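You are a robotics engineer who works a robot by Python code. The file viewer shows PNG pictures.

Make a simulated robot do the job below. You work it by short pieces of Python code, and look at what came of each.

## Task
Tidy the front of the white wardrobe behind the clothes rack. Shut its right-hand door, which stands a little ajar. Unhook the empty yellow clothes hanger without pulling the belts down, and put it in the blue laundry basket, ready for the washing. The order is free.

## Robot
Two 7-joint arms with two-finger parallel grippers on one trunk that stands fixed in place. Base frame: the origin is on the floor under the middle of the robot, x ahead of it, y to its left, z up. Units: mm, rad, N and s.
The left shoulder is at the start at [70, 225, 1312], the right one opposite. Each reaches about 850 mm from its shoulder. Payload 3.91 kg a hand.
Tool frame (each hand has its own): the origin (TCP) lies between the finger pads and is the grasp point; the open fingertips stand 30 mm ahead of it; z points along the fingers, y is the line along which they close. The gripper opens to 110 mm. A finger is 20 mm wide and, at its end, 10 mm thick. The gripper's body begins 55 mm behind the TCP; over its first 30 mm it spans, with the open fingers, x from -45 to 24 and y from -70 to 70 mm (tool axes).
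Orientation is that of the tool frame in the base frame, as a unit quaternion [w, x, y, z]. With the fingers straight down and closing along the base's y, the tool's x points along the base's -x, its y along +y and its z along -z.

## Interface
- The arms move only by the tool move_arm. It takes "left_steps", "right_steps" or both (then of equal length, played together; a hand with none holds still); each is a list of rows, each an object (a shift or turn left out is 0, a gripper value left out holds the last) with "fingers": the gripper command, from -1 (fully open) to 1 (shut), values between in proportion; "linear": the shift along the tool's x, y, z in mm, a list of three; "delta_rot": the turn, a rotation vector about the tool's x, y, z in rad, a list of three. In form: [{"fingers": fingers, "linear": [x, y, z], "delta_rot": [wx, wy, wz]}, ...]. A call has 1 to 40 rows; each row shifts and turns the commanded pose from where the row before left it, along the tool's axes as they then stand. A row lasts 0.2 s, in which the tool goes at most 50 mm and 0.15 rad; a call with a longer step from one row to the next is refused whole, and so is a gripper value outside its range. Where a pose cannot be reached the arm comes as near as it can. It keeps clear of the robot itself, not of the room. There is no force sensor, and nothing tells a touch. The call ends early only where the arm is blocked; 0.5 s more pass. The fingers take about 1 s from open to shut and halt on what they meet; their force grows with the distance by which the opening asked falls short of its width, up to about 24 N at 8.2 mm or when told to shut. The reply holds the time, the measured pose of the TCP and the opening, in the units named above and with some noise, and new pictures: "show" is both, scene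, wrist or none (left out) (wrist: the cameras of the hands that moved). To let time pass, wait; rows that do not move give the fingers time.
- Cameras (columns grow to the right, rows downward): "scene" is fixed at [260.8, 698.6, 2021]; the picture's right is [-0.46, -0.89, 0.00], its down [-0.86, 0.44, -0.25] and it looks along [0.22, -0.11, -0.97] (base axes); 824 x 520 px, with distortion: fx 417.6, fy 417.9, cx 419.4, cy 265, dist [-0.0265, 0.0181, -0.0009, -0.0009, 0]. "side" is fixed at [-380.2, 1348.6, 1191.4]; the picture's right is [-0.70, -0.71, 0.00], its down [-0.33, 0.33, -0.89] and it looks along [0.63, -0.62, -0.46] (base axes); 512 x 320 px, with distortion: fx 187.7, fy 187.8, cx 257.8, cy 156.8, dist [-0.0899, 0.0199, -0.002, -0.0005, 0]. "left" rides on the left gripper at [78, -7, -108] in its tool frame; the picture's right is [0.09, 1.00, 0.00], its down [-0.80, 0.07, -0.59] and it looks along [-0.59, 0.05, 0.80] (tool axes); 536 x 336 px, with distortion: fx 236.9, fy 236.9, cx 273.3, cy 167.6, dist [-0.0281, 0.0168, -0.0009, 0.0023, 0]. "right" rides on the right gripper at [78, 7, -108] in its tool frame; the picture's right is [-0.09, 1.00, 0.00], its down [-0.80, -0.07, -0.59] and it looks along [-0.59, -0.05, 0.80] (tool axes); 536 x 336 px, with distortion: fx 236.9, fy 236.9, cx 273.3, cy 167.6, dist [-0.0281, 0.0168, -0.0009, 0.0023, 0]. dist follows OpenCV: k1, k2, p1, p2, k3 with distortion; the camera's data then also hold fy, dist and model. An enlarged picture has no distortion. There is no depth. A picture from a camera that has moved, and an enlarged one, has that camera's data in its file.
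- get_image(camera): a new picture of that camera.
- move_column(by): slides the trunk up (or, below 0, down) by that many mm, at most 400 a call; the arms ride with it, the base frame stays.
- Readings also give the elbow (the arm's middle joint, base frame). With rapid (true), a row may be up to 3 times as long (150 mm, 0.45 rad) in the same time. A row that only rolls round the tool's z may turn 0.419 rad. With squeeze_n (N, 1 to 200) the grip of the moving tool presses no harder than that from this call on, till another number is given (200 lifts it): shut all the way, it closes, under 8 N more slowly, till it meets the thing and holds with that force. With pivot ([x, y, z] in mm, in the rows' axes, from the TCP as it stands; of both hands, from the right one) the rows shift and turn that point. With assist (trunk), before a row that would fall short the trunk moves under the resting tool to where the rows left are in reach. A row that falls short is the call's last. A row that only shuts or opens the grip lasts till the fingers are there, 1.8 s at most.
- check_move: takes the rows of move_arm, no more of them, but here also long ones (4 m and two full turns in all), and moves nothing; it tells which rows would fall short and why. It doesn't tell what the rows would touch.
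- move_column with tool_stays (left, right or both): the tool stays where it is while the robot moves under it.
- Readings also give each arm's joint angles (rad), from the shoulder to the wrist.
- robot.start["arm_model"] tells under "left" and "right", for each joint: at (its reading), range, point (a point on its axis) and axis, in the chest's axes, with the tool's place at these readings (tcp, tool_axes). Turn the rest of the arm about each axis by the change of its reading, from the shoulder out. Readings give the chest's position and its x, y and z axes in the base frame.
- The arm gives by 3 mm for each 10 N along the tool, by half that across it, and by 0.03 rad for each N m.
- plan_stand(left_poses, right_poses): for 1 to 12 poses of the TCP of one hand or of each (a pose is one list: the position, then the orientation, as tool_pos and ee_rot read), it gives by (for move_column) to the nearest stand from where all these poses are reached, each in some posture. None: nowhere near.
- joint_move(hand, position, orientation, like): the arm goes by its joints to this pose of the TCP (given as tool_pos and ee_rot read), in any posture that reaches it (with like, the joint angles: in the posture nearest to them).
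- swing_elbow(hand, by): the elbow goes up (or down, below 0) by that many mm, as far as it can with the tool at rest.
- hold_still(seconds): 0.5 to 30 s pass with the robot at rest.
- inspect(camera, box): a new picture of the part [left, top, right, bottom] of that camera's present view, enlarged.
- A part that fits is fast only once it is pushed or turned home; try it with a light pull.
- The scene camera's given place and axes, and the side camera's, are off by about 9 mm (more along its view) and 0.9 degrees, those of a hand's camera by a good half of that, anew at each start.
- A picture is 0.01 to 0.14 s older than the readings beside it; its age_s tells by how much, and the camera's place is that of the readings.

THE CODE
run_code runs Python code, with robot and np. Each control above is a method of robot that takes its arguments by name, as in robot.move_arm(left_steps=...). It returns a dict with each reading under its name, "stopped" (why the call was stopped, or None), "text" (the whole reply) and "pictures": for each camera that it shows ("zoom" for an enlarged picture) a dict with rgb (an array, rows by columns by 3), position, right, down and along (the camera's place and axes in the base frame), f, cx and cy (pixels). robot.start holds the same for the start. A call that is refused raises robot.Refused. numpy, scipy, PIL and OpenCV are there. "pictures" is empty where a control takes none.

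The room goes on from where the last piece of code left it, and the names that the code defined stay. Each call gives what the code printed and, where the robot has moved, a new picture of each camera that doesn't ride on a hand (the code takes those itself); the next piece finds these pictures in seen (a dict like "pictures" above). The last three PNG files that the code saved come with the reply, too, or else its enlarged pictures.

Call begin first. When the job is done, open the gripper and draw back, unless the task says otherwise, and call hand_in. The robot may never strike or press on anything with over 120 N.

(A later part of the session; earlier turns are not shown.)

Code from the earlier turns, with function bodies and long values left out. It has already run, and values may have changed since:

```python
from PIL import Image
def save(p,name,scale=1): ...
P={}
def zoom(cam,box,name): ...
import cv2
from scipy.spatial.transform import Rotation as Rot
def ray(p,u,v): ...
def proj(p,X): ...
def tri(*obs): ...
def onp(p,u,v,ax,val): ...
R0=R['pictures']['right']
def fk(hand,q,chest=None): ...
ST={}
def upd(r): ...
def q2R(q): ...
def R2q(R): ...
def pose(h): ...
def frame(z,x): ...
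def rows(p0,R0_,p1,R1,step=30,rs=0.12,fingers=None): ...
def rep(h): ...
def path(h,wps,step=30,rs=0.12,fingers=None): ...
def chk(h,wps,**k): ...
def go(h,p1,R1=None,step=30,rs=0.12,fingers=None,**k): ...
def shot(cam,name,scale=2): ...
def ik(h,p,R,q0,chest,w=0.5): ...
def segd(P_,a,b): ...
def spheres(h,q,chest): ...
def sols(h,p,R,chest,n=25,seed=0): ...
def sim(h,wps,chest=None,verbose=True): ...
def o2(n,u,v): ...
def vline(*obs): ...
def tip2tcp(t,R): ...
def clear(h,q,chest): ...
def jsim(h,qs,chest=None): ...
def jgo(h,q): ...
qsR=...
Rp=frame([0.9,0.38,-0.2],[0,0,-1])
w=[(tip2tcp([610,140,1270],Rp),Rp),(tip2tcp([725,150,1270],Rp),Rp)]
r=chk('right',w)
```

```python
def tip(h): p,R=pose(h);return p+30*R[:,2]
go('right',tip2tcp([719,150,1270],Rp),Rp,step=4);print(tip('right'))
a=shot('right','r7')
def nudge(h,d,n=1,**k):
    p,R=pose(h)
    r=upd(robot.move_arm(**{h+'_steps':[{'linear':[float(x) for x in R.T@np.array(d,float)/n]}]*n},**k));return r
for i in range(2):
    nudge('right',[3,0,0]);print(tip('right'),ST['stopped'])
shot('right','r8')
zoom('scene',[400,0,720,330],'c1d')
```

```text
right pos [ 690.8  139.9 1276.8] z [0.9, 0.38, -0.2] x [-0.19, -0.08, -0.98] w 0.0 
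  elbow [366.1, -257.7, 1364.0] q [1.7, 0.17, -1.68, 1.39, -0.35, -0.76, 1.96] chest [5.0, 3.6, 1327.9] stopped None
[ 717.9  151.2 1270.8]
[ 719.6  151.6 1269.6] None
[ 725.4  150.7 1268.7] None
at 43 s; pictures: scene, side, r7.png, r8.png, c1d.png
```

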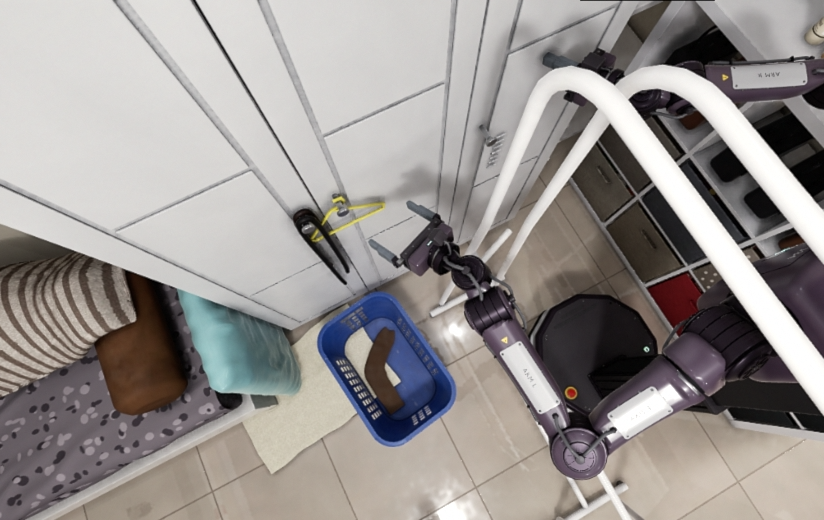

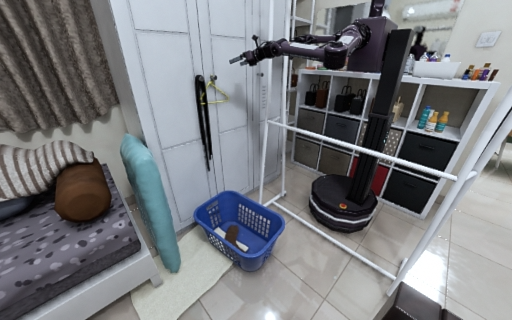

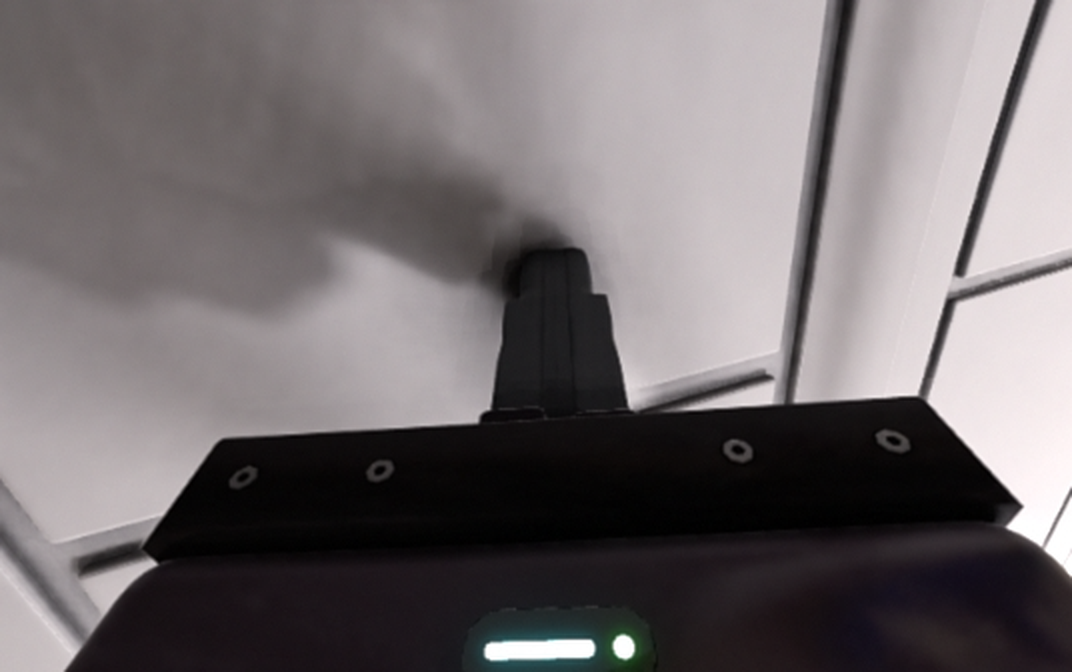

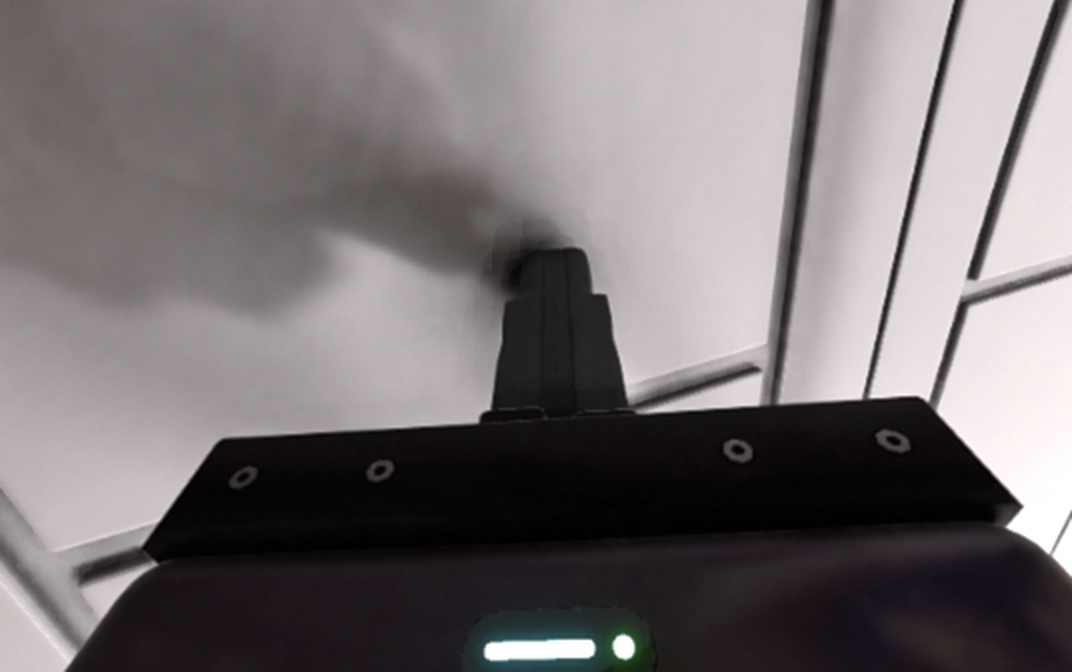

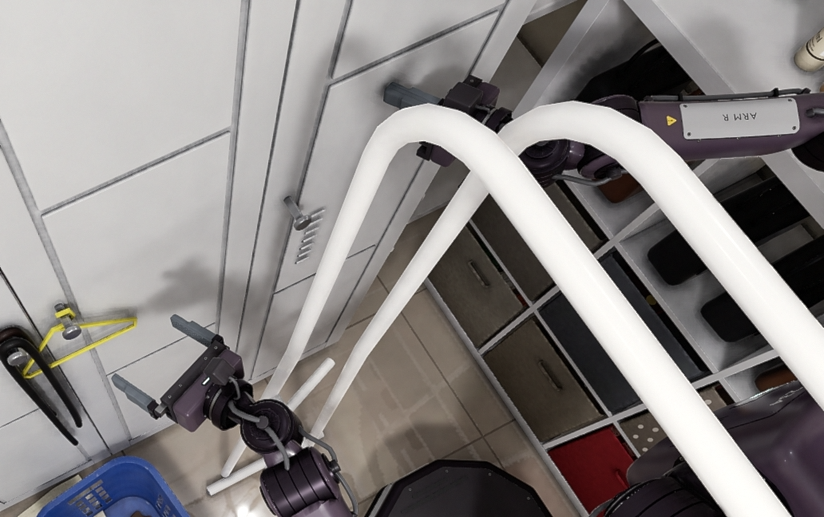

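```python
zoom('scene',[440,60,560,190],'d1')
nudge('right',[3,0,0]);print(tip('right'),ST['stopped'])
zoom('scene',[440,60,560,190],'d2')
go('right',tip2tcp([690,145,1270],Rp),Rp,step=6)
go('right',tip2tcp([600,100,1270],Rp),Rp,step=20)
upd(robot.hold_still(seconds=2))
zoom('scene',[440,60,560,190],'d3')
```

```text
[ 727.9  150.6 1269.9] None
right pos [ 662.6  133.1 1275.9] z [0.9, 0.39, -0.2] x [-0.18, -0.07, -0.98] w 0.0 
  elbow [363.0, -271.9, 1363.9] q [1.71, 0.23, -1.68, 1.53, -0.38, -0.82, 2.0] chest [4.8, 3.7, 1326.4] stopped None
right pos [ 572.    88.4 1278.2] z [0.9, 0.38, -0.21] x [-0.19, -0.08, -0.98] w 0.0 
  elbow [348.7, -333.2, 1355.0] q [1.66, 0.43, -1.56, 1.93, -0.59, -1.02, 2.12] chest [5.0, 4.6, 1327.9] stopped None
at 50 s; pictures: scene, side, d1.png, d2.png, d3.png
```

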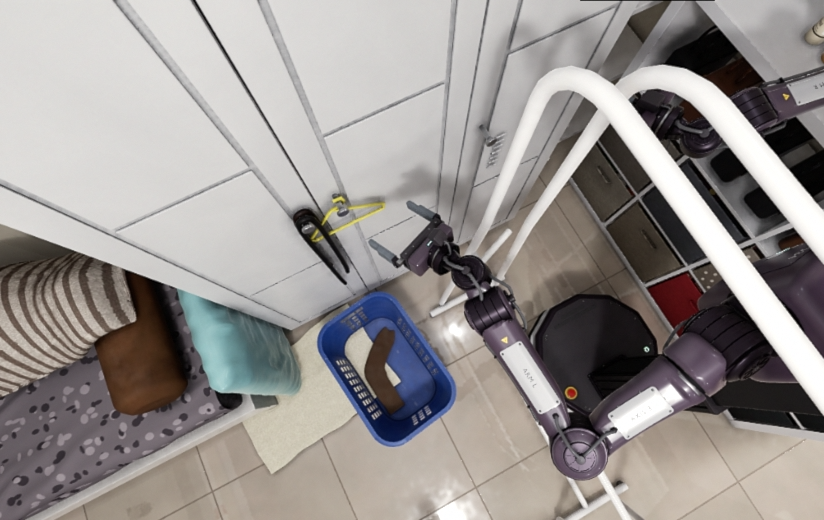

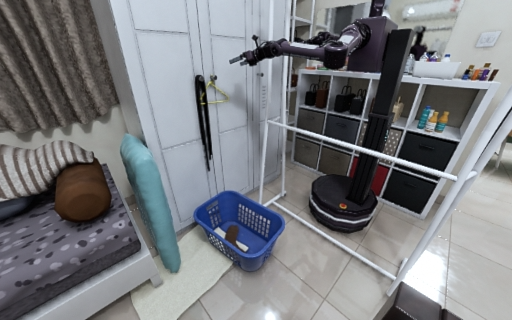

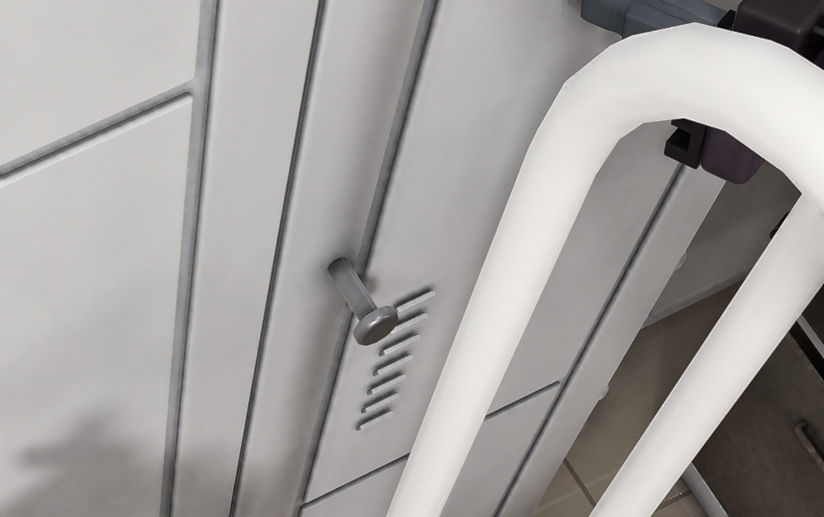

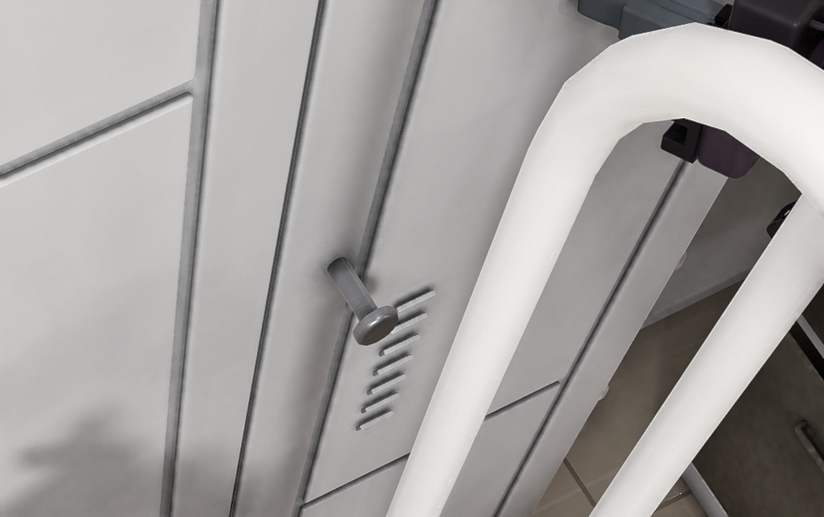

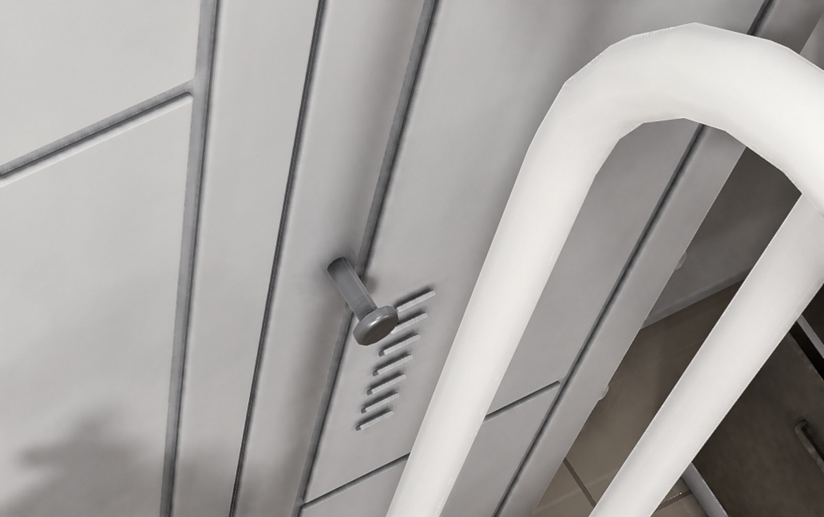

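```python
qs=[ST['right_joint angles'],[1.4,0.35,-1.2,2.15,-0.3,-0.8,1.9],[1.05,0.1,-0.6,2.05,0,-0.4,1.6],[1.0,0.0,-0.15,1.95,0,-0.2,1.6]]
jsim('right',qs)
for zs in (1100,800,540): jsim('right',[qs[-1]]*2,[4,1,zs])
```

```text
[1.4, 0.35, -1.2, 2.15, -0.3, -0.8, 1.9] tcp [ 414.7  189.4 1399.7] z [0.57, 0.82, 0.06] el [ 356.5 -306.3 1287.2] 
    box [ 414.7   90.1 1282.5] [ 569.1  189.4 1399.7] {'rack': (66, 'body'), 'ward': (158, 'body'), 'shelf': (176, 'elbow'), 'bottles': (96, 'elbow')}
[1.05, 0.1, -0.6, 2.05, 0.0, -0.4, 1.6] tcp [ 435.6   67.6 1632. ] z [0.39, 0.57, 0.73] el [ 339.7 -239.6 1194.3] 
    box [ 400.9   67.6 1399.7] [ 435.6  192.4 1632. ] {'rack': (101, 'body'), 'ward': (230, 'body'), 'shelf': (163, 'elbow'), 'bottles': (108, 'elbow')}
[1.0, 0.0, -0.15, 1.95, 0.0, -0.2, 1.6] tcp [ 490.8 -139.1 1704.4] z [0.37, 0.15, 0.92] el [ 334.7 -217.9 1183.6] 
    box [ 435.6 -139.1 1632. ] [ 490.8   67.6 1704.4] {'rack': (153, 'cam'), 'ward': (172, 'body'), 'shelf': (166, 'elbow'), 'bottles': (175, 'elbow')}
[1.0, 0.0, -0.15, 1.95, 0.0, -0.2, 1.6] tcp [ 490.  -142.6 1476.4] z [0.37, 0.15, 0.92] el [ 333.9 -221.4  955.6] 
    box [ 490.  -142.6 1476.4] [ 490.  -142.6 1476.4] {'rack': (269, 'cam'), 'ward': (173, 'body'), 'shelf': (158, 'elbow'), 'bottles': (193, 'elbow')}
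[1.0, 0.0, -0.15, 1.95, 0.0, -0.2, 1.6] tcp [ 490.  -142.6 1176.4] z [0.37, 0.15, 0.92] el [ 333.9 -221.4  655.6] 
    box [ 490.  -142.6 1176.4] [ 490.  -142.6 1176.4] {'rack': (269, 'cam'), 'ward': (173, 'body'), 'shelf': (158, 'elbow'), 'bottles': (193, 'elbow')}
[1.0, 0.0, -0.15, 1.95, 0.0, -0.2, 1.6] tcp [ 490.  -142.6  916.4] z [0.37, 0.15, 0.92] el [ 333.9 -221.4  395.6] 
    box [ 490.  -142.6  916.4] [ 490.  -142.6  916.4] {'rack': (268, 'cam'), 'ward': (173, 'body'), 'shelf': (158, 'elbow'), 'bottles': (193, 'elbow')}
at 50 s; pictures: none, as the robot has not moved
```

```python
qs=[ST['right_joint angles'],[1.35,0.42,-1.05,1.95,-0.3,-0.6,1.9],[1.05,0.2,-0.5,1.95,0,-0.3,1.7],[1.0,0.05,-0.08,1.95,0,-0.1,1.6]]
jsim('right',qs)
for q in qs[1:]:
    if jgo('right',q)>0.3:break
```

```text
[1.35, 0.42, -1.05, 1.95, -0.3, -0.6, 1.9] tcp [ 521.1  142.  1442. ] z [0.64, 0.76, 0.12] el [ 347.7 -327.4 1277.2] 
    box [ 521.1   90.1 1282.5] [ 569.1  147.9 1442. ] {'rack': (62, 'body'), 'ward': (158, 'body'), 'shelf': (155, 'elbow'), 'bottles': (87, 'elbow')}
[1.05, 0.2, -0.5, 1.95, 0.0, -0.3, 1.7] tcp [ 501.3    4.1 1640.2] z [0.45, 0.48, 0.75] el [ 337.  -271.1 1197. ] 
    box [ 495.7    4.1 1442. ] [ 521.1  142.  1640.2] {'rack': (86, 'body'), 'ward': (170, 'body'), 'shelf': (139, 'elbow'), 'bottles': (87, 'elbow')}
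[1.0, 0.05, -0.08, 1.95, 0.0, -0.1, 1.6] tcp [ 476.9 -184.3 1713.3] z [0.29, 0.09, 0.95] el [ 334.5 -234.2 1183.8] 
    box [ 476.9 -184.3 1640.2] [ 501.3    4.1 1713.3] {'rack': (175, 'cam'), 'ward': (170, 'body'), 'shelf': (140, 'elbow'), 'bottles': (143, 'elbow')}
right pos [ 521.2  141.6 1443.5] z [0.64, 0.76, 0.12] x [-0.27, 0.36, -0.89] w 0.0 
  elbow [324.6, -357.7, 1410.3] q [1.89, 0.53, -1.58, 1.96, -0.09, -0.56, 2.32] chest [4.6, 3.6, 1325.9] stopped None
   joint dev 0.54 t 50.9
at 51 s; pictures: scene, side
```

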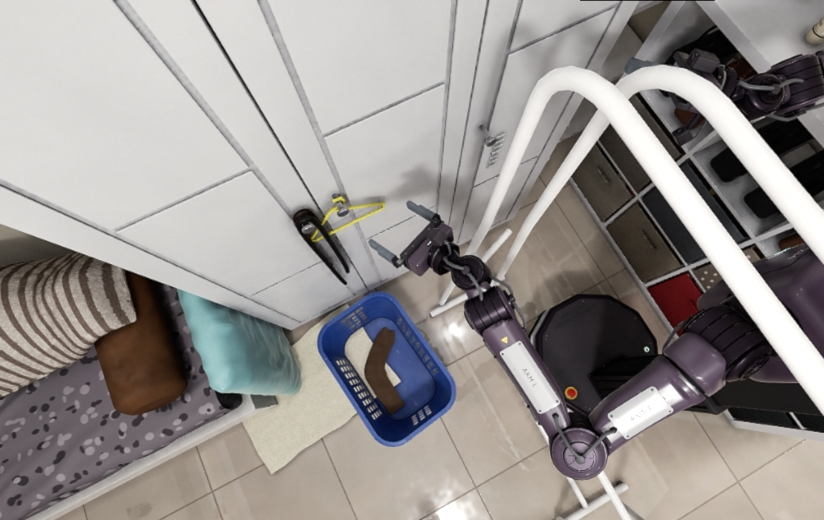

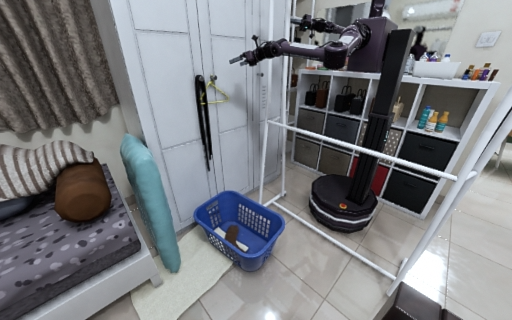

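```python
r=upd(robot.swing_elbow(hand='right',by=-260));print(r['text'][:200]);rep('right')
print(clear('right',ST['right_joint angles'],ST['chest position']))
```

```text
clock: 53.0
left_tool_pos: [547.2, 596.8, 1188.9]
left_ee_rot: [-0.153, 0.794, 0.123, 0.575]
left_gripper_width: 110.1
left_joint angles: [-0.546, 1.121, 0.67, 1.838, -0.328, -0.515, -1.918]
left_elbo
right pos [ 520.7  142.  1443.3] z [0.64, 0.76, 0.12] x [-0.27, 0.37, -0.89] w 0.0 
  elbow [312.7, -215.4, 1150.9] q [0.89, 0.01, -0.56, 1.94, -0.55, -0.75, 1.39] chest [3.6, 3.7, 1326.5] stopped None
{'rack': (88, 'body'), 'ward': (176, 'body'), 'shelf': (175, 'elbow'), 'bottles': (200, 'elbow')}
at 53 s; pictures: scene, side
```

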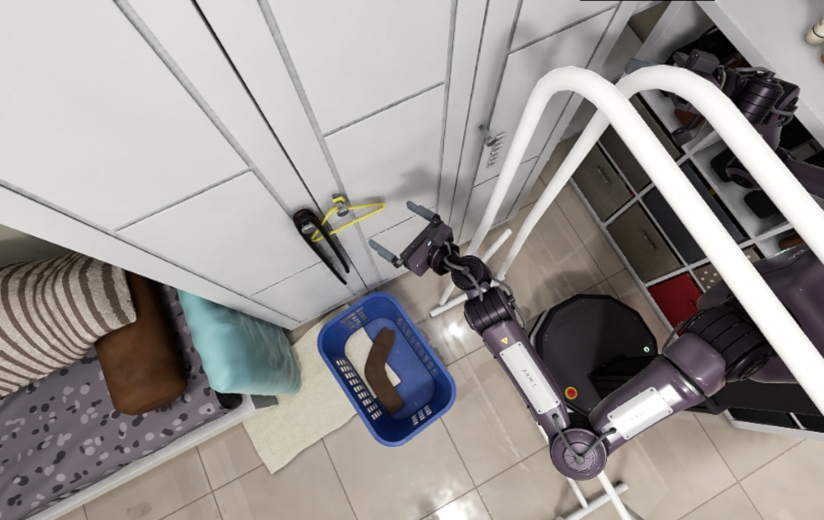

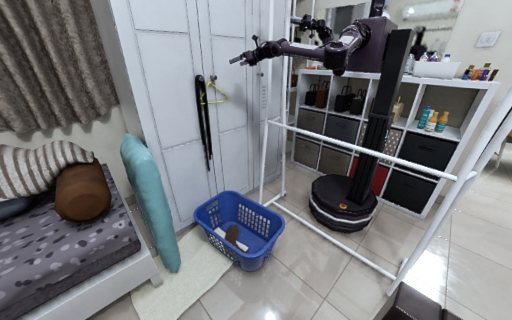

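```python
qs=[ST['right_joint angles'],[0.92,0.0,-0.3,1.97,-0.25,-0.4,1.45],[0.98,0.0,-0.03,1.98,0,-0.1,1.5]]
jsim('right',qs)
for q in qs[1:]:
    if jgo('right',q)>0.3:break
print(clear('right',ST['right_joint angles'],[4,1,700]))
```

```text
[0.92, 0.0, -0.3, 1.97, -0.25, -0.4, 1.45] tcp [ 516.5   -2.5 1615.8] z [0.53, 0.51, 0.68] el [ 320.7 -215.7 1160.9] 
    box [ 515.8   -2.5 1446.1] [ 522.3  141.7 1615.8] {'rack': (88, 'body'), 'ward': (162, 'body'), 'shelf': (175, 'elbow'), 'bottles': (199, 'elbow')}
[0.98, 0.0, -0.03, 1.98, 0.0, -0.1, 1.5] tcp [ 466.5 -205.8 1710.3] z [0.27, 0.03, 0.96] el [ 330.7 -221.  1177. ] 
    box [ 466.5 -205.8 1615.8] [ 516.5   -2.5 1710.3] {'rack': (183, 'cam'), 'ward': (162, 'body'), 'shelf': (176, 'elbow'), 'bottles': (193, 'elbow')}
right pos [ 516.9   -3.  1617.4] z [0.53, 0.5, 0.68] x [-0.13, 0.84, -0.52] w 0.0 
  elbow [294.9, -415.3, 1380.6] q [1.81, 0.75, -1.45, 1.96, 0.52, -0.5, 2.25] chest [4.9, 2.3, 1323.0] stopped None
   joint dev 1.15 t 55.6
{'rack': (186, 'cam'), 'ward': (167, 'body'), 'shelf': (-35, 'elbow'), 'bottles': (0, 'elbow')}
at 56 s; pictures: scene, side
```

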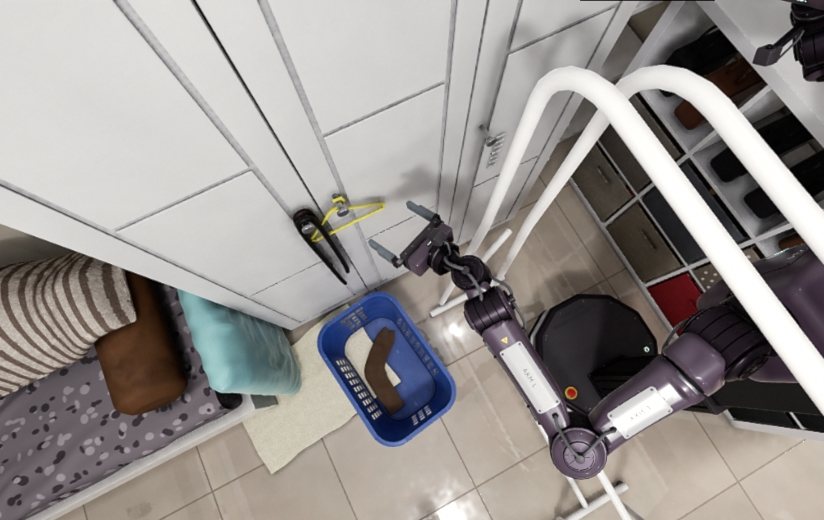

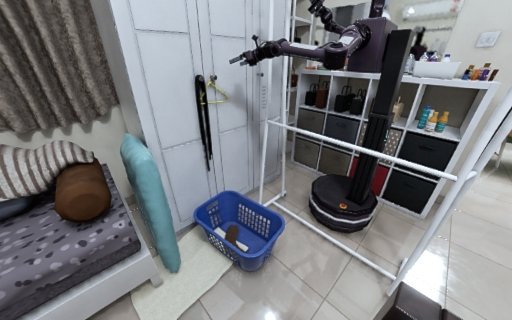

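```python
zoom('scene',[724,0,824,140],'c5b');zoom('side',[290,30,420,110],'s7b')
print(onp(P['c5'],725,135,2,1085),onp(P['c5'],785,215,2,1085))
print(onp(R0,20/2,320/2,2,1100),onp(R0,80/2,420/2,2,1100))
```

```text
[ 550.3 -657.9 1085. ] [ 476.  -649.9 1085. ]
[ 489.7 -626.7 1100. ] [ 570.2 -649.1 1100. ]
at 56 s; pictures: c5b.png, s7b.png
```

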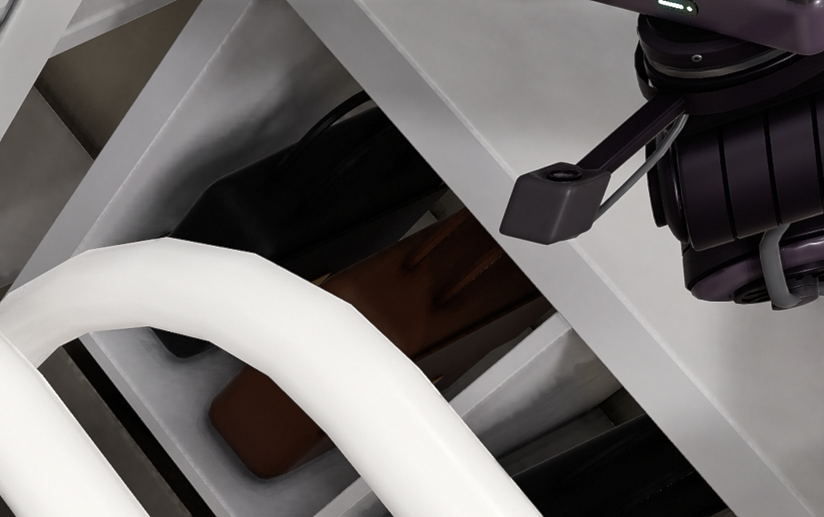

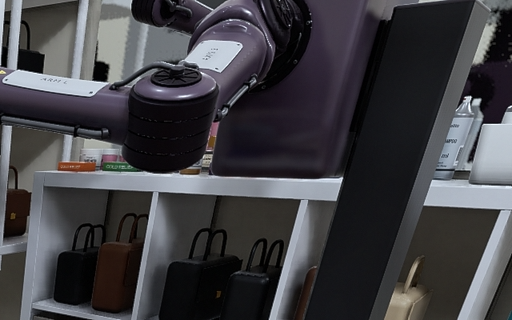

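```python
r=upd(robot.swing_elbow(hand='right',by=-215));rep('right')
p,R=pose('right')
t,T,_,_=fk('right',[0.98,0.0,-0.1,1.98,0,-0.15,1.5],ST['chest position']);T=Rot.from_matrix(T).as_matrix()
w=[(t,T)];sim('right',w);r=chk('right',w)
if 'short' not in r['text']: go('right',t,T)
print(clear('right',ST['right_joint angles'],[4,1,700]))
```

```text
right pos [ 516.6   -1.7 1616.7] z [0.53, 0.5, 0.68] x [-0.13, 0.84, -0.52] w 0.0 
  elbow [323.6, -246.5, 1170.7] q [0.96, 0.1, -0.37, 1.99, -0.17, -0.4, 1.52] chest [4.3, 2.0, 1326.7] stopped None
  sim [ 474.9 -169.5 1705.6] err 0.0 [0.99, 0.05, -0.14, 1.98, 0.05, -0.15, 1.53] el [ 332.  -236.2 1178.8] {'rack': (209, 'cam'), 'ward': (168, 'body'), 'shelf': (149, 'elbow'), 'bottles': (169, 'elbow')}
every row is in reach
right pos [ 474.1 -172.1 1703.7] z [0.32, 0.1, 0.94] x [0.01, 0.99, -0.11] w 0.0 
  elbow [329.6, -234.4, 1178.5] q [0.98, 0.04, -0.12, 2.0, 0.03, -0.16, 1.53] chest [4.3, 1.5, 1326.7] stopped None
{'rack': (296, 'cam'), 'ward': (189, 'body'), 'shelf': (145, 'elbow'), 'bottles': (180, 'elbow')}
at 60 s; pictures: scene, side
```

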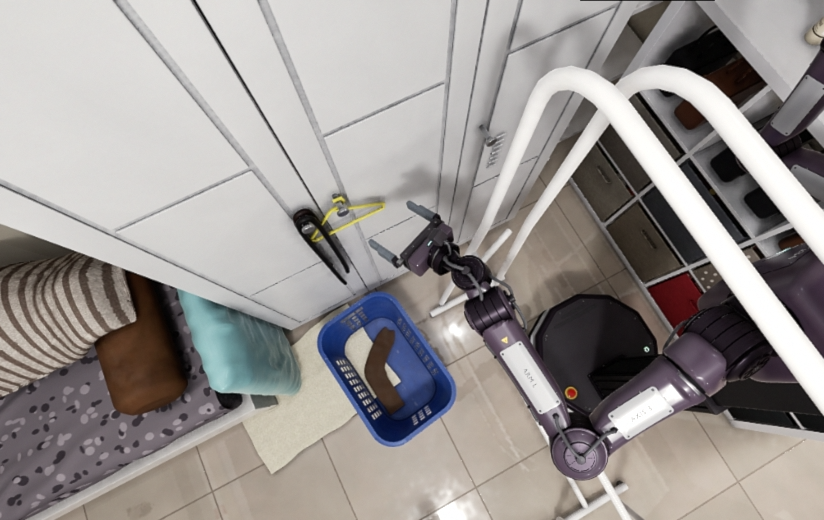

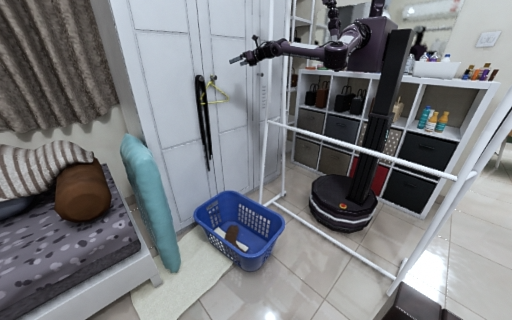

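```python
r=upd(robot.move_column(by=-230));rep('left');rep('right')
Rv=frame([0.97,0.15,0.1],[0,0,1])
w=[([600,660,1020],Rv)];sim('left',w);r=chk('left',w)
if 'short' not in r['text']:
    go('left',*w[0],step=20);shot('left','l3');zoom('left',[150,20,400,200],'l3z')
```

```text
left pos [546.7 595.5 959.3] z [0.88, 0.38, -0.29] x [0.31, 0.02, 0.95] w 110.1 
  elbow [24.4, 498.4, 989.4] q [-0.55, 1.13, 0.67, 1.83, -0.32, -0.51, -1.92] chest [2.9, 2.2, 1097.5] stopped None
right pos [ 475.1 -172.8 1473.6] z [0.32, 0.1, 0.94] x [0.01, 0.99, -0.11] w 0.0 
  elbow [328.4, -239.6, 948.5] q [0.98, 0.05, -0.12, 2.0, 0.04, -0.16, 1.54] chest [2.9, 2.2, 1097.5] stopped None
  sim [ 600.  660. 1020.] err 0.0 [-0.13, 1.18, 0.29, 1.36, -0.02, 0.15, -1.97] el [ 74.9 506.9 988.6] {'rack': (115, 'body'), 'ward': (143, 'body')}
every row is in reach
left pos [ 601.2  660.8 1019.8] z [0.98, 0.15, 0.1] x [-0.1, -0.01, 1.0] w 110.1 
  elbow [67.8, 510.2, 1002.7] q [-0.2, 1.24, 0.29, 1.38, 0.04, 0.15, -1.9] chest [3.7, 2.8, 1097.1] stopped None
at 65 s; pictures: scene, side, l3.png, l3z.png
```

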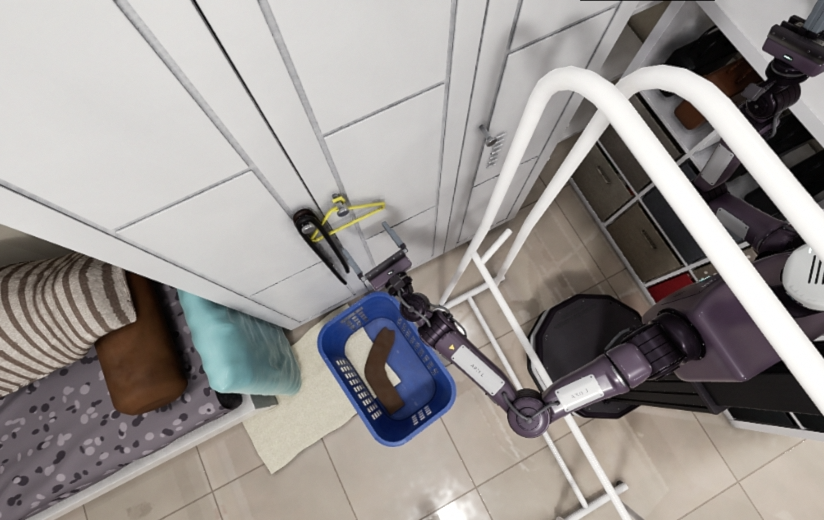

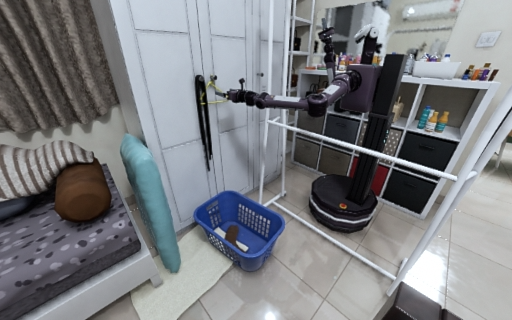

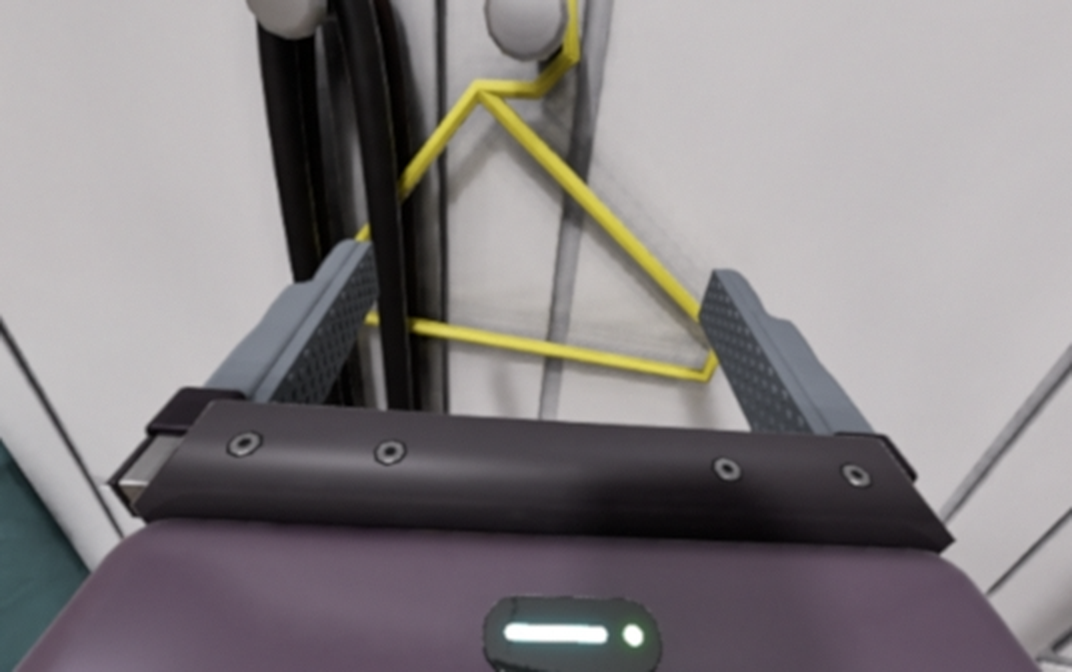

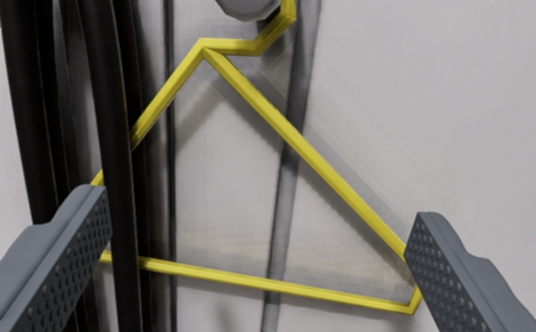

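```python
go('left',[600,670,1085],Rv,step=20);shot('left','l4');zoom('left',[150,20,400,200],'l4z')
Rv2=frame([0.92,0.38,0.1],[0,0,1])
go('left',[615,595,1060],Rv2,step=20);shot('left','l5');zoom('left',[130,20,380,200],'l5z')
save(P['l4'],'l4.png',2)
```

```text
left pos [ 598.1  669.8 1085. ] z [0.98, 0.15, 0.1] x [-0.1, -0.02, 0.99] w 110.1 
  elbow [72.5, 519.7, 1027.2] q [-0.23, 1.31, 0.44, 1.38, -0.08, 0.12, -1.85] chest [3.4, 2.7, 1097.1] stopped None
left pos [ 616.1  593.3 1059.7] z [0.92, 0.38, 0.1] x [-0.1, -0.04, 0.99] w 110.1 
  elbow [77.3, 513.8, 1010.4] q [-0.13, 1.27, 0.18, 1.67, 0.17, -0.39, -1.93] chest [3.8, 2.3, 1097.1] stopped None
at 68 s; pictures: scene, side, l5.png, l5z.png, l4.png
```

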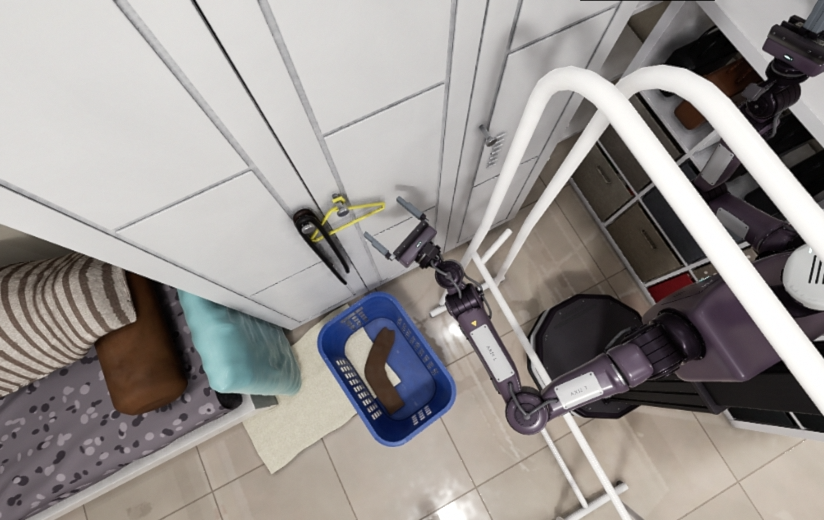

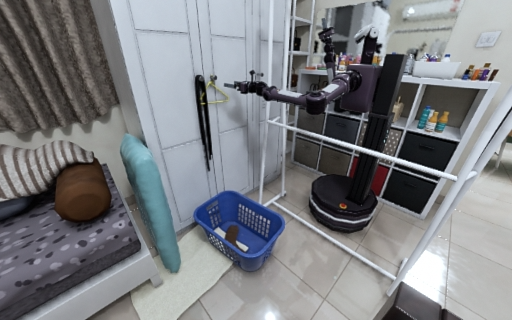

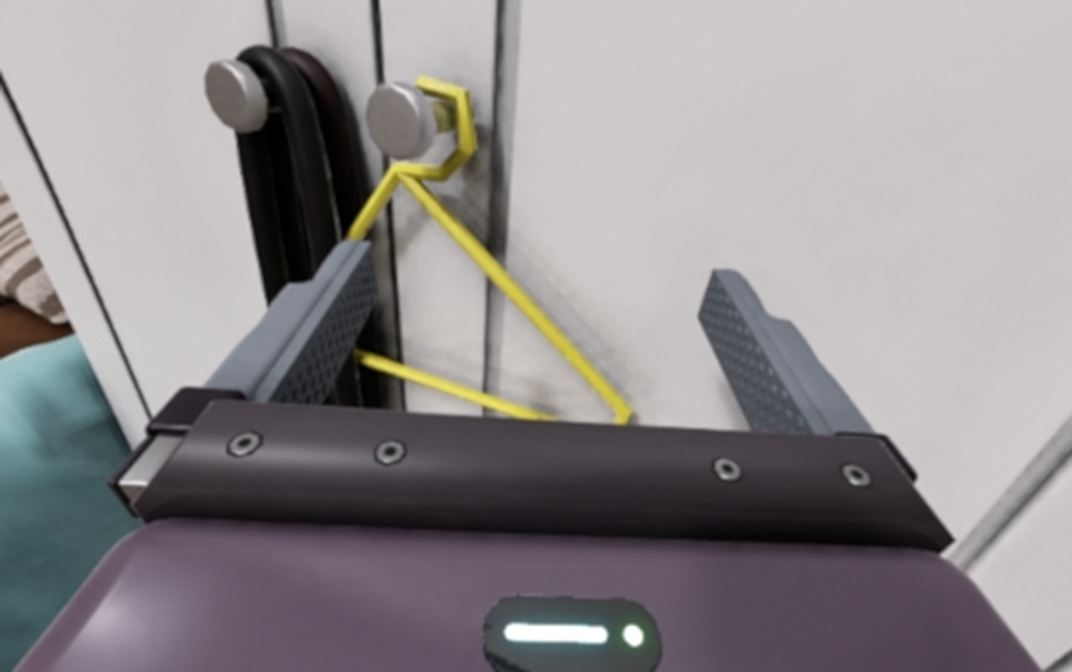

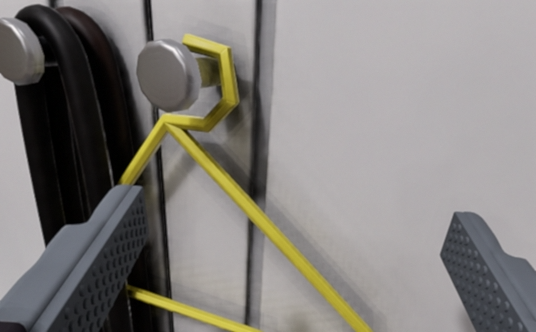

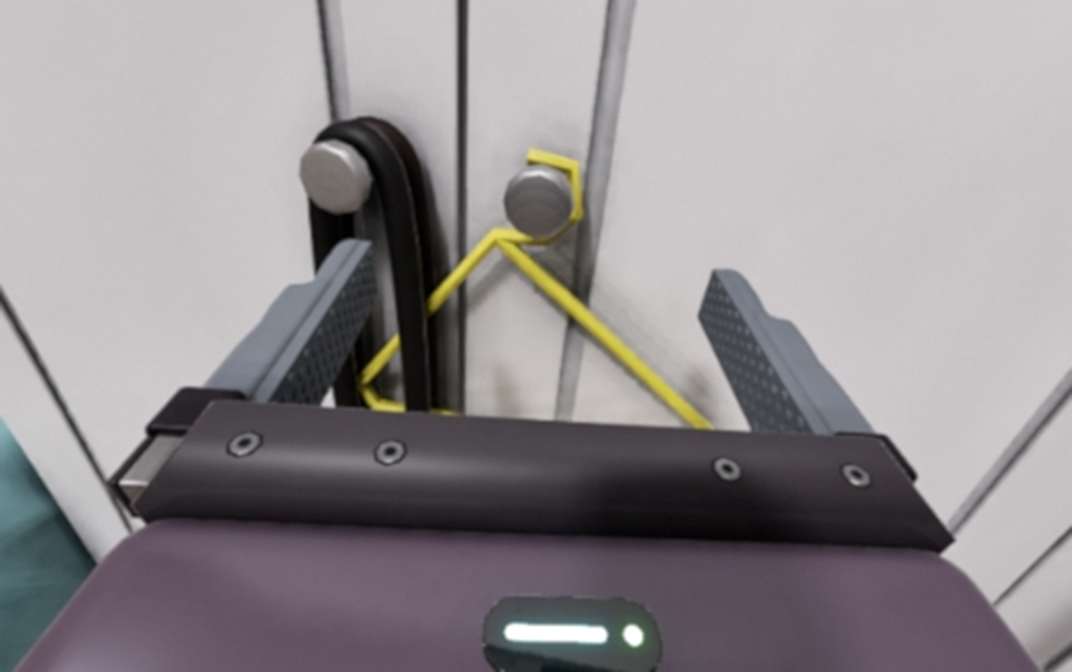

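```python
H={}
H['apex']=tri(o2('l3',479,89),o2('l4',498,236),o2('l5',399,170))
H['h1']=tri(o2('l3',540,90),o2('l5',443,174))
H['h2']=tri(o2('l3',572,55),o2('l4',576,215),o2('l5',467,148),o2('l1',535,75))
H['h3']=tri(o2('l4',574,165),o2('l5',461,94),o2('l1',526,28),o2('l2',538,296))
H['tip']=tri(o2('l4',529,157),o2('l5',420,83),o2('l1',489,17),o2('l2',515,289))
H['Rtop']=tri(o2('l5',627,413),o2('l1',670,283),o2('l2',631,414))
H['Rbot']=tri(o2('l3',706,377),o2('l1',658,302))
H['Ltop']=tri(o2('l4',364,382),o2('l1',400,207),o2('l2',446,351))
H['Lbot']=tri(o2('l4',376,405),o2('l1',412,227))
H['knob']=tri(o2('l3',524,15),o2('l4',537,203),o2('l5',396,121),o2('l1',480,73))
H['bknob']=tri(o2('l4',334,178),o2('l5',231,95),o2('l1',329,45))
for k,v in H.items():print(k,v)
print('gap',vline(o2('l3',441,200),o2('l4',461,200),o2('l5',389,200),o2('l1',461,100)))
print('groove',vline(o2('l3',574,200),o2('l4',595,200),o2('l5',501,200),o2('l1',562,200)))
print('black right strand',vline(o2('l3',386,250),o2('l4',411,300),o2('l5',316,200),o2('l1',432,200)))
# finger tips in the picture, for the camera's mounting error
p,R=pose('left')
for l in ([10,55,30],[-10,55,30],[10,-55,30],[-10,-55,30],[0,0,0]): print(l,proj(P['l5'],p+R@l)*2+0.5)
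```

```text
apex (array([ 706.6,  710. , 1072.2]), array([0.7, 0.5, 0.6]))
h1 (array([ 705.5,  684.1, 1074.3]), array([0.4, 0.4]))
h2 (array([ 705.2,  672. , 1087.9]), array([0.7, 0.4, 1.1, 0.9]))
h3 (array([ 706.4,  676.3, 1109.4]), array([1.1, 1.4, 1.3, 1. ]))
tip (array([ 705.2,  696.5, 1111.4]), array([0.4, 1.4, 0.5, 1.2]))
Rtop (array([709.6, 577.9, 965.3]), array([2.4, 2. , 2.1]))
Rbot (array([704.8, 582.4, 946.6]), array([0.9, 0.9]))
Ltop (array([701.9, 792.1, 969.7]), array([2.2, 1. , 2.1]))
Lbot (array([693.4, 778.6, 960.3]), array([0.7, 0.7]))
knob (array([ 675.6,  686.9, 1098.9]), array([0.3, 0.7, 0.6, 0.9]))
bknob (array([ 672.6,  773.9, 1100. ]), array([0.7, 1.1, 1.7]))
gap [728.  735.8]
groove [729.6 665.6]
black right strand [691.6 751. ]
[10, 55, 30] [[719.4 264.4]]
[-10, 55, 30] [[702.1 315.1]]
[10, -55, 30] [[377.  237.3]]
[-10, -55, 30] [[384.2 291.8]]
[0, 0, 0] [[548.7 331.4]]
at 68 s; pictures: none, as the robot has not moved
```

```python
A_=np.array([706.6,710,1070.]);B_=np.array([709.6,578,964.]);d=(B_-A_)/np.linalg.norm(B_-A_)
G=A_+0.4*(B_-A_)
n=np.array([1.,0,0]);n-=d*(n@d);n/=np.linalg.norm(n)
a=np.radians(15);Rg=frame(n*np.cos(a)-d*np.sin(a),-d)
Tg=G-18*Rg[:,2];print(G,Tg,Rg)
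r=upd(robot.move_column(by=-30));rep('left')
w=[(Tg-55*Rg[:,2],Rg),(Tg,Rg),(Tg+[0,-85,5],Rg),(Tg+[-80,-85,5],Rg)]
sim('left',w);r=chk('left',w)
if 'short' not in r['text']:
    go('left',*w[0],step=15,rs=0.1,fingers=0.27);p_=shot('left','l6')
def overlay(name,pts,scale=2):
    im=cv2.resize(np.asarray(P[name]['rgb']).astype(np.uint8),None,fx=scale,fy=scale,interpolation=cv2.INTER_CUBIC)
    for X in pts:
        u,v=proj(P[name],np.array(X,float))[0]*scale+(scale-1)/2
        cv2.circle(im,(int(round(u)),int(round(v))),3,(255,0,0),-1)
    Image.fromarray(im).save(name+'.png')
overlay('l6',[A_,B_,G]+[v[0] for v in H.values()])
```

```text
[ 707.8  657.2 1027.6] [ 690.5  653.3 1024.5] [[-0.3  0.   1. ]
 [ 0.7 -0.6  0.2]
 [ 0.6  0.8  0.2]]
left pos [ 616.4  592.9 1031. ] z [0.92, 0.37, 0.1] x [-0.1, -0.04, 0.99] w 110.1 
  elbow [77.2, 513.5, 984.8] q [-0.13, 1.28, 0.17, 1.66, 0.18, -0.39, -1.93] chest [3.2, 1.9, 1069.3] stopped None
  sim [ 637.6  641.5 1015. ] err 0.0 [0.2, 0.99, 0.2, 1.33, -0.1, 0.04, -1.31] el [121.7 480.4 917.2] {'rack': (67, 'elbow'), 'ward': (111, 'body')}
  sim [ 690.5  653.3 1024.5] err 0.0 [0.58, 0.93, -0.01, 1.06, -0.17, 0.09, -1.43] el [184.4 467.4 931. ] {'rack': (67, 'elbow'), 'ward': (58, 'body')}
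  sim [ 690.5  568.3 1029.5] err 0.0 [0.42, 0.87, 0.02, 1.38, -0.07, -0.13, -1.42] el [167.  457.1 903. ] {'rack': (43, 'elbow'), 'ward': (58, 'body')}
  sim [ 610.5  568.3 1029.5] err 0.0 [0.01, 0.89, 0.37, 1.67, -0.11, -0.17, -1.36] el [ 91.1 463.6 886. ] {'rack': (33, 'elbow'), 'ward': (58, 'body')}
every row is in reach
left pos [ 635.7  642.3 1013. ] z [0.96, 0.21, 0.18] x [-0.28, 0.75, 0.6] w 39.7 
  elbow [115.4, 480.0, 921.2] q [0.17, 1.01, 0.22, 1.35, -0.08, 0.04, -1.29] chest [3.7, 2.2, 1069.3] stopped None
at 72 s; pictures: scene, side, l6.png
```

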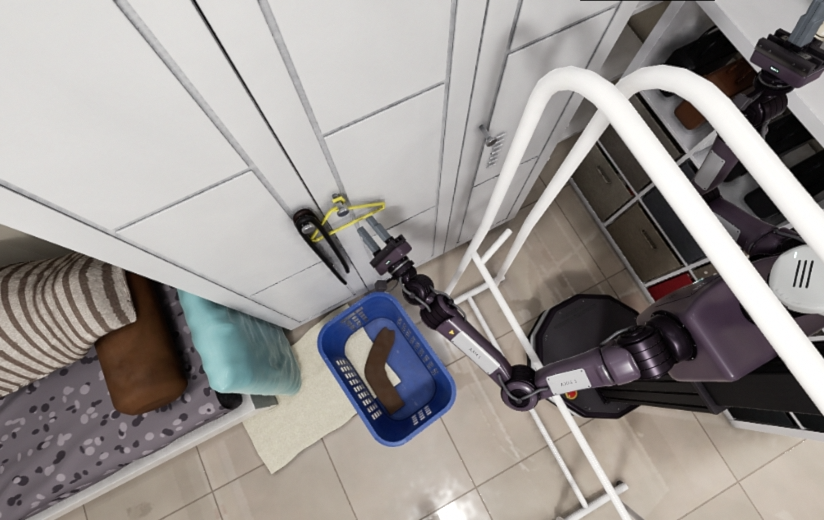

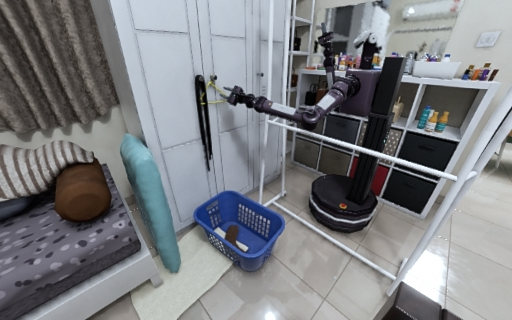

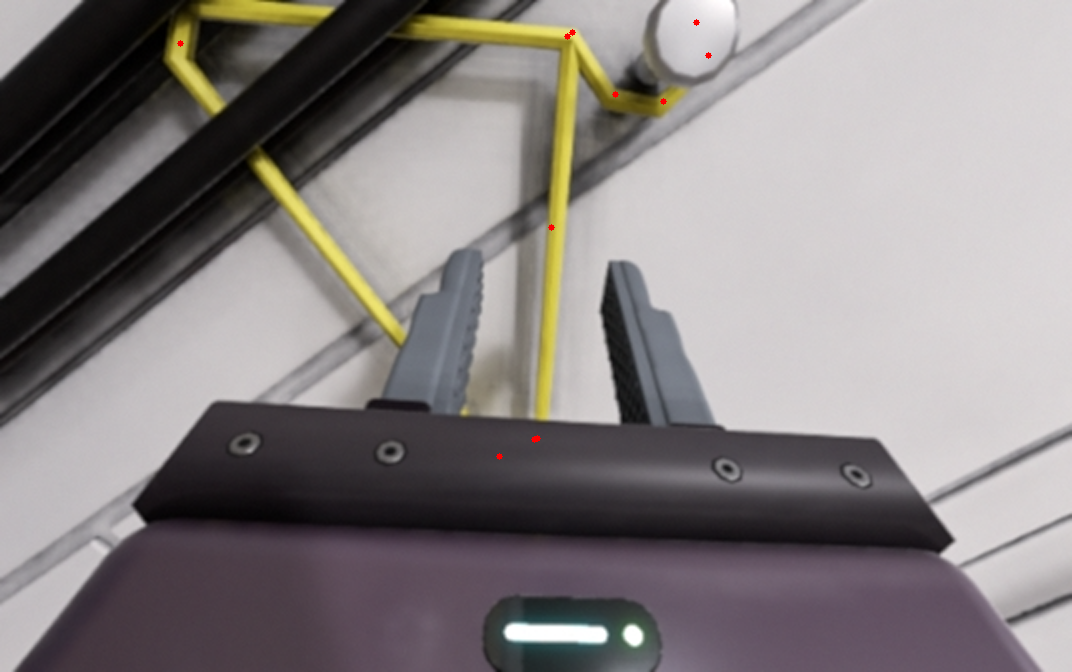

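```python
r=upd(robot.swing_elbow(hand='left',by=80));rep('left')
Tg2=Tg+2.2*Rg[:,1]
go('left',Tg2-25*Rg[:,2],Rg,step=10)
go('left',Tg2,Rg,step=6);print(Tg2)
shot('left','l7');overlay('l7',[A_,B_,G]+[v[0] for v in H.values()])
zoom('scene',[290,170,410,280],'g1');zoom('side',[185,60,255,120],'g2')
```

```text
left pos [ 635.8  642.2 1012.5] z [0.96, 0.22, 0.18] x [-0.28, 0.74, 0.61] w 39.7 
  elbow [102.9, 514.6, 1000.6] q [0.18, 1.34, -0.24, 1.34, 0.28, 0.01, -0.88] chest [3.4, 2.4, 1066.5] stopped None
left pos [ 666.   647.4 1021.9] z [0.96, 0.22, 0.17] x [-0.28, 0.75, 0.6] w 39.7 
  elbow [134.8, 504.6, 976.8] q [0.45, 1.22, -0.31, 1.23, 0.13, 0.04, -1.0] chest [3.7, 2.4, 1066.5] stopped None
left pos [ 692.5  651.9 1028. ] z [0.96, 0.22, 0.17] x [-0.28, 0.75, 0.6] w 39.7 
  elbow [165.1, 489.7, 970.4] q [0.63, 1.13, -0.38, 1.1, 0.05, 0.08, -1.1] chest [3.9, 2.4, 1066.5] stopped None
[ 690.5  652.  1026.2]
at 75 s; pictures: scene, side, l7.png, g1.png, g2.png
```

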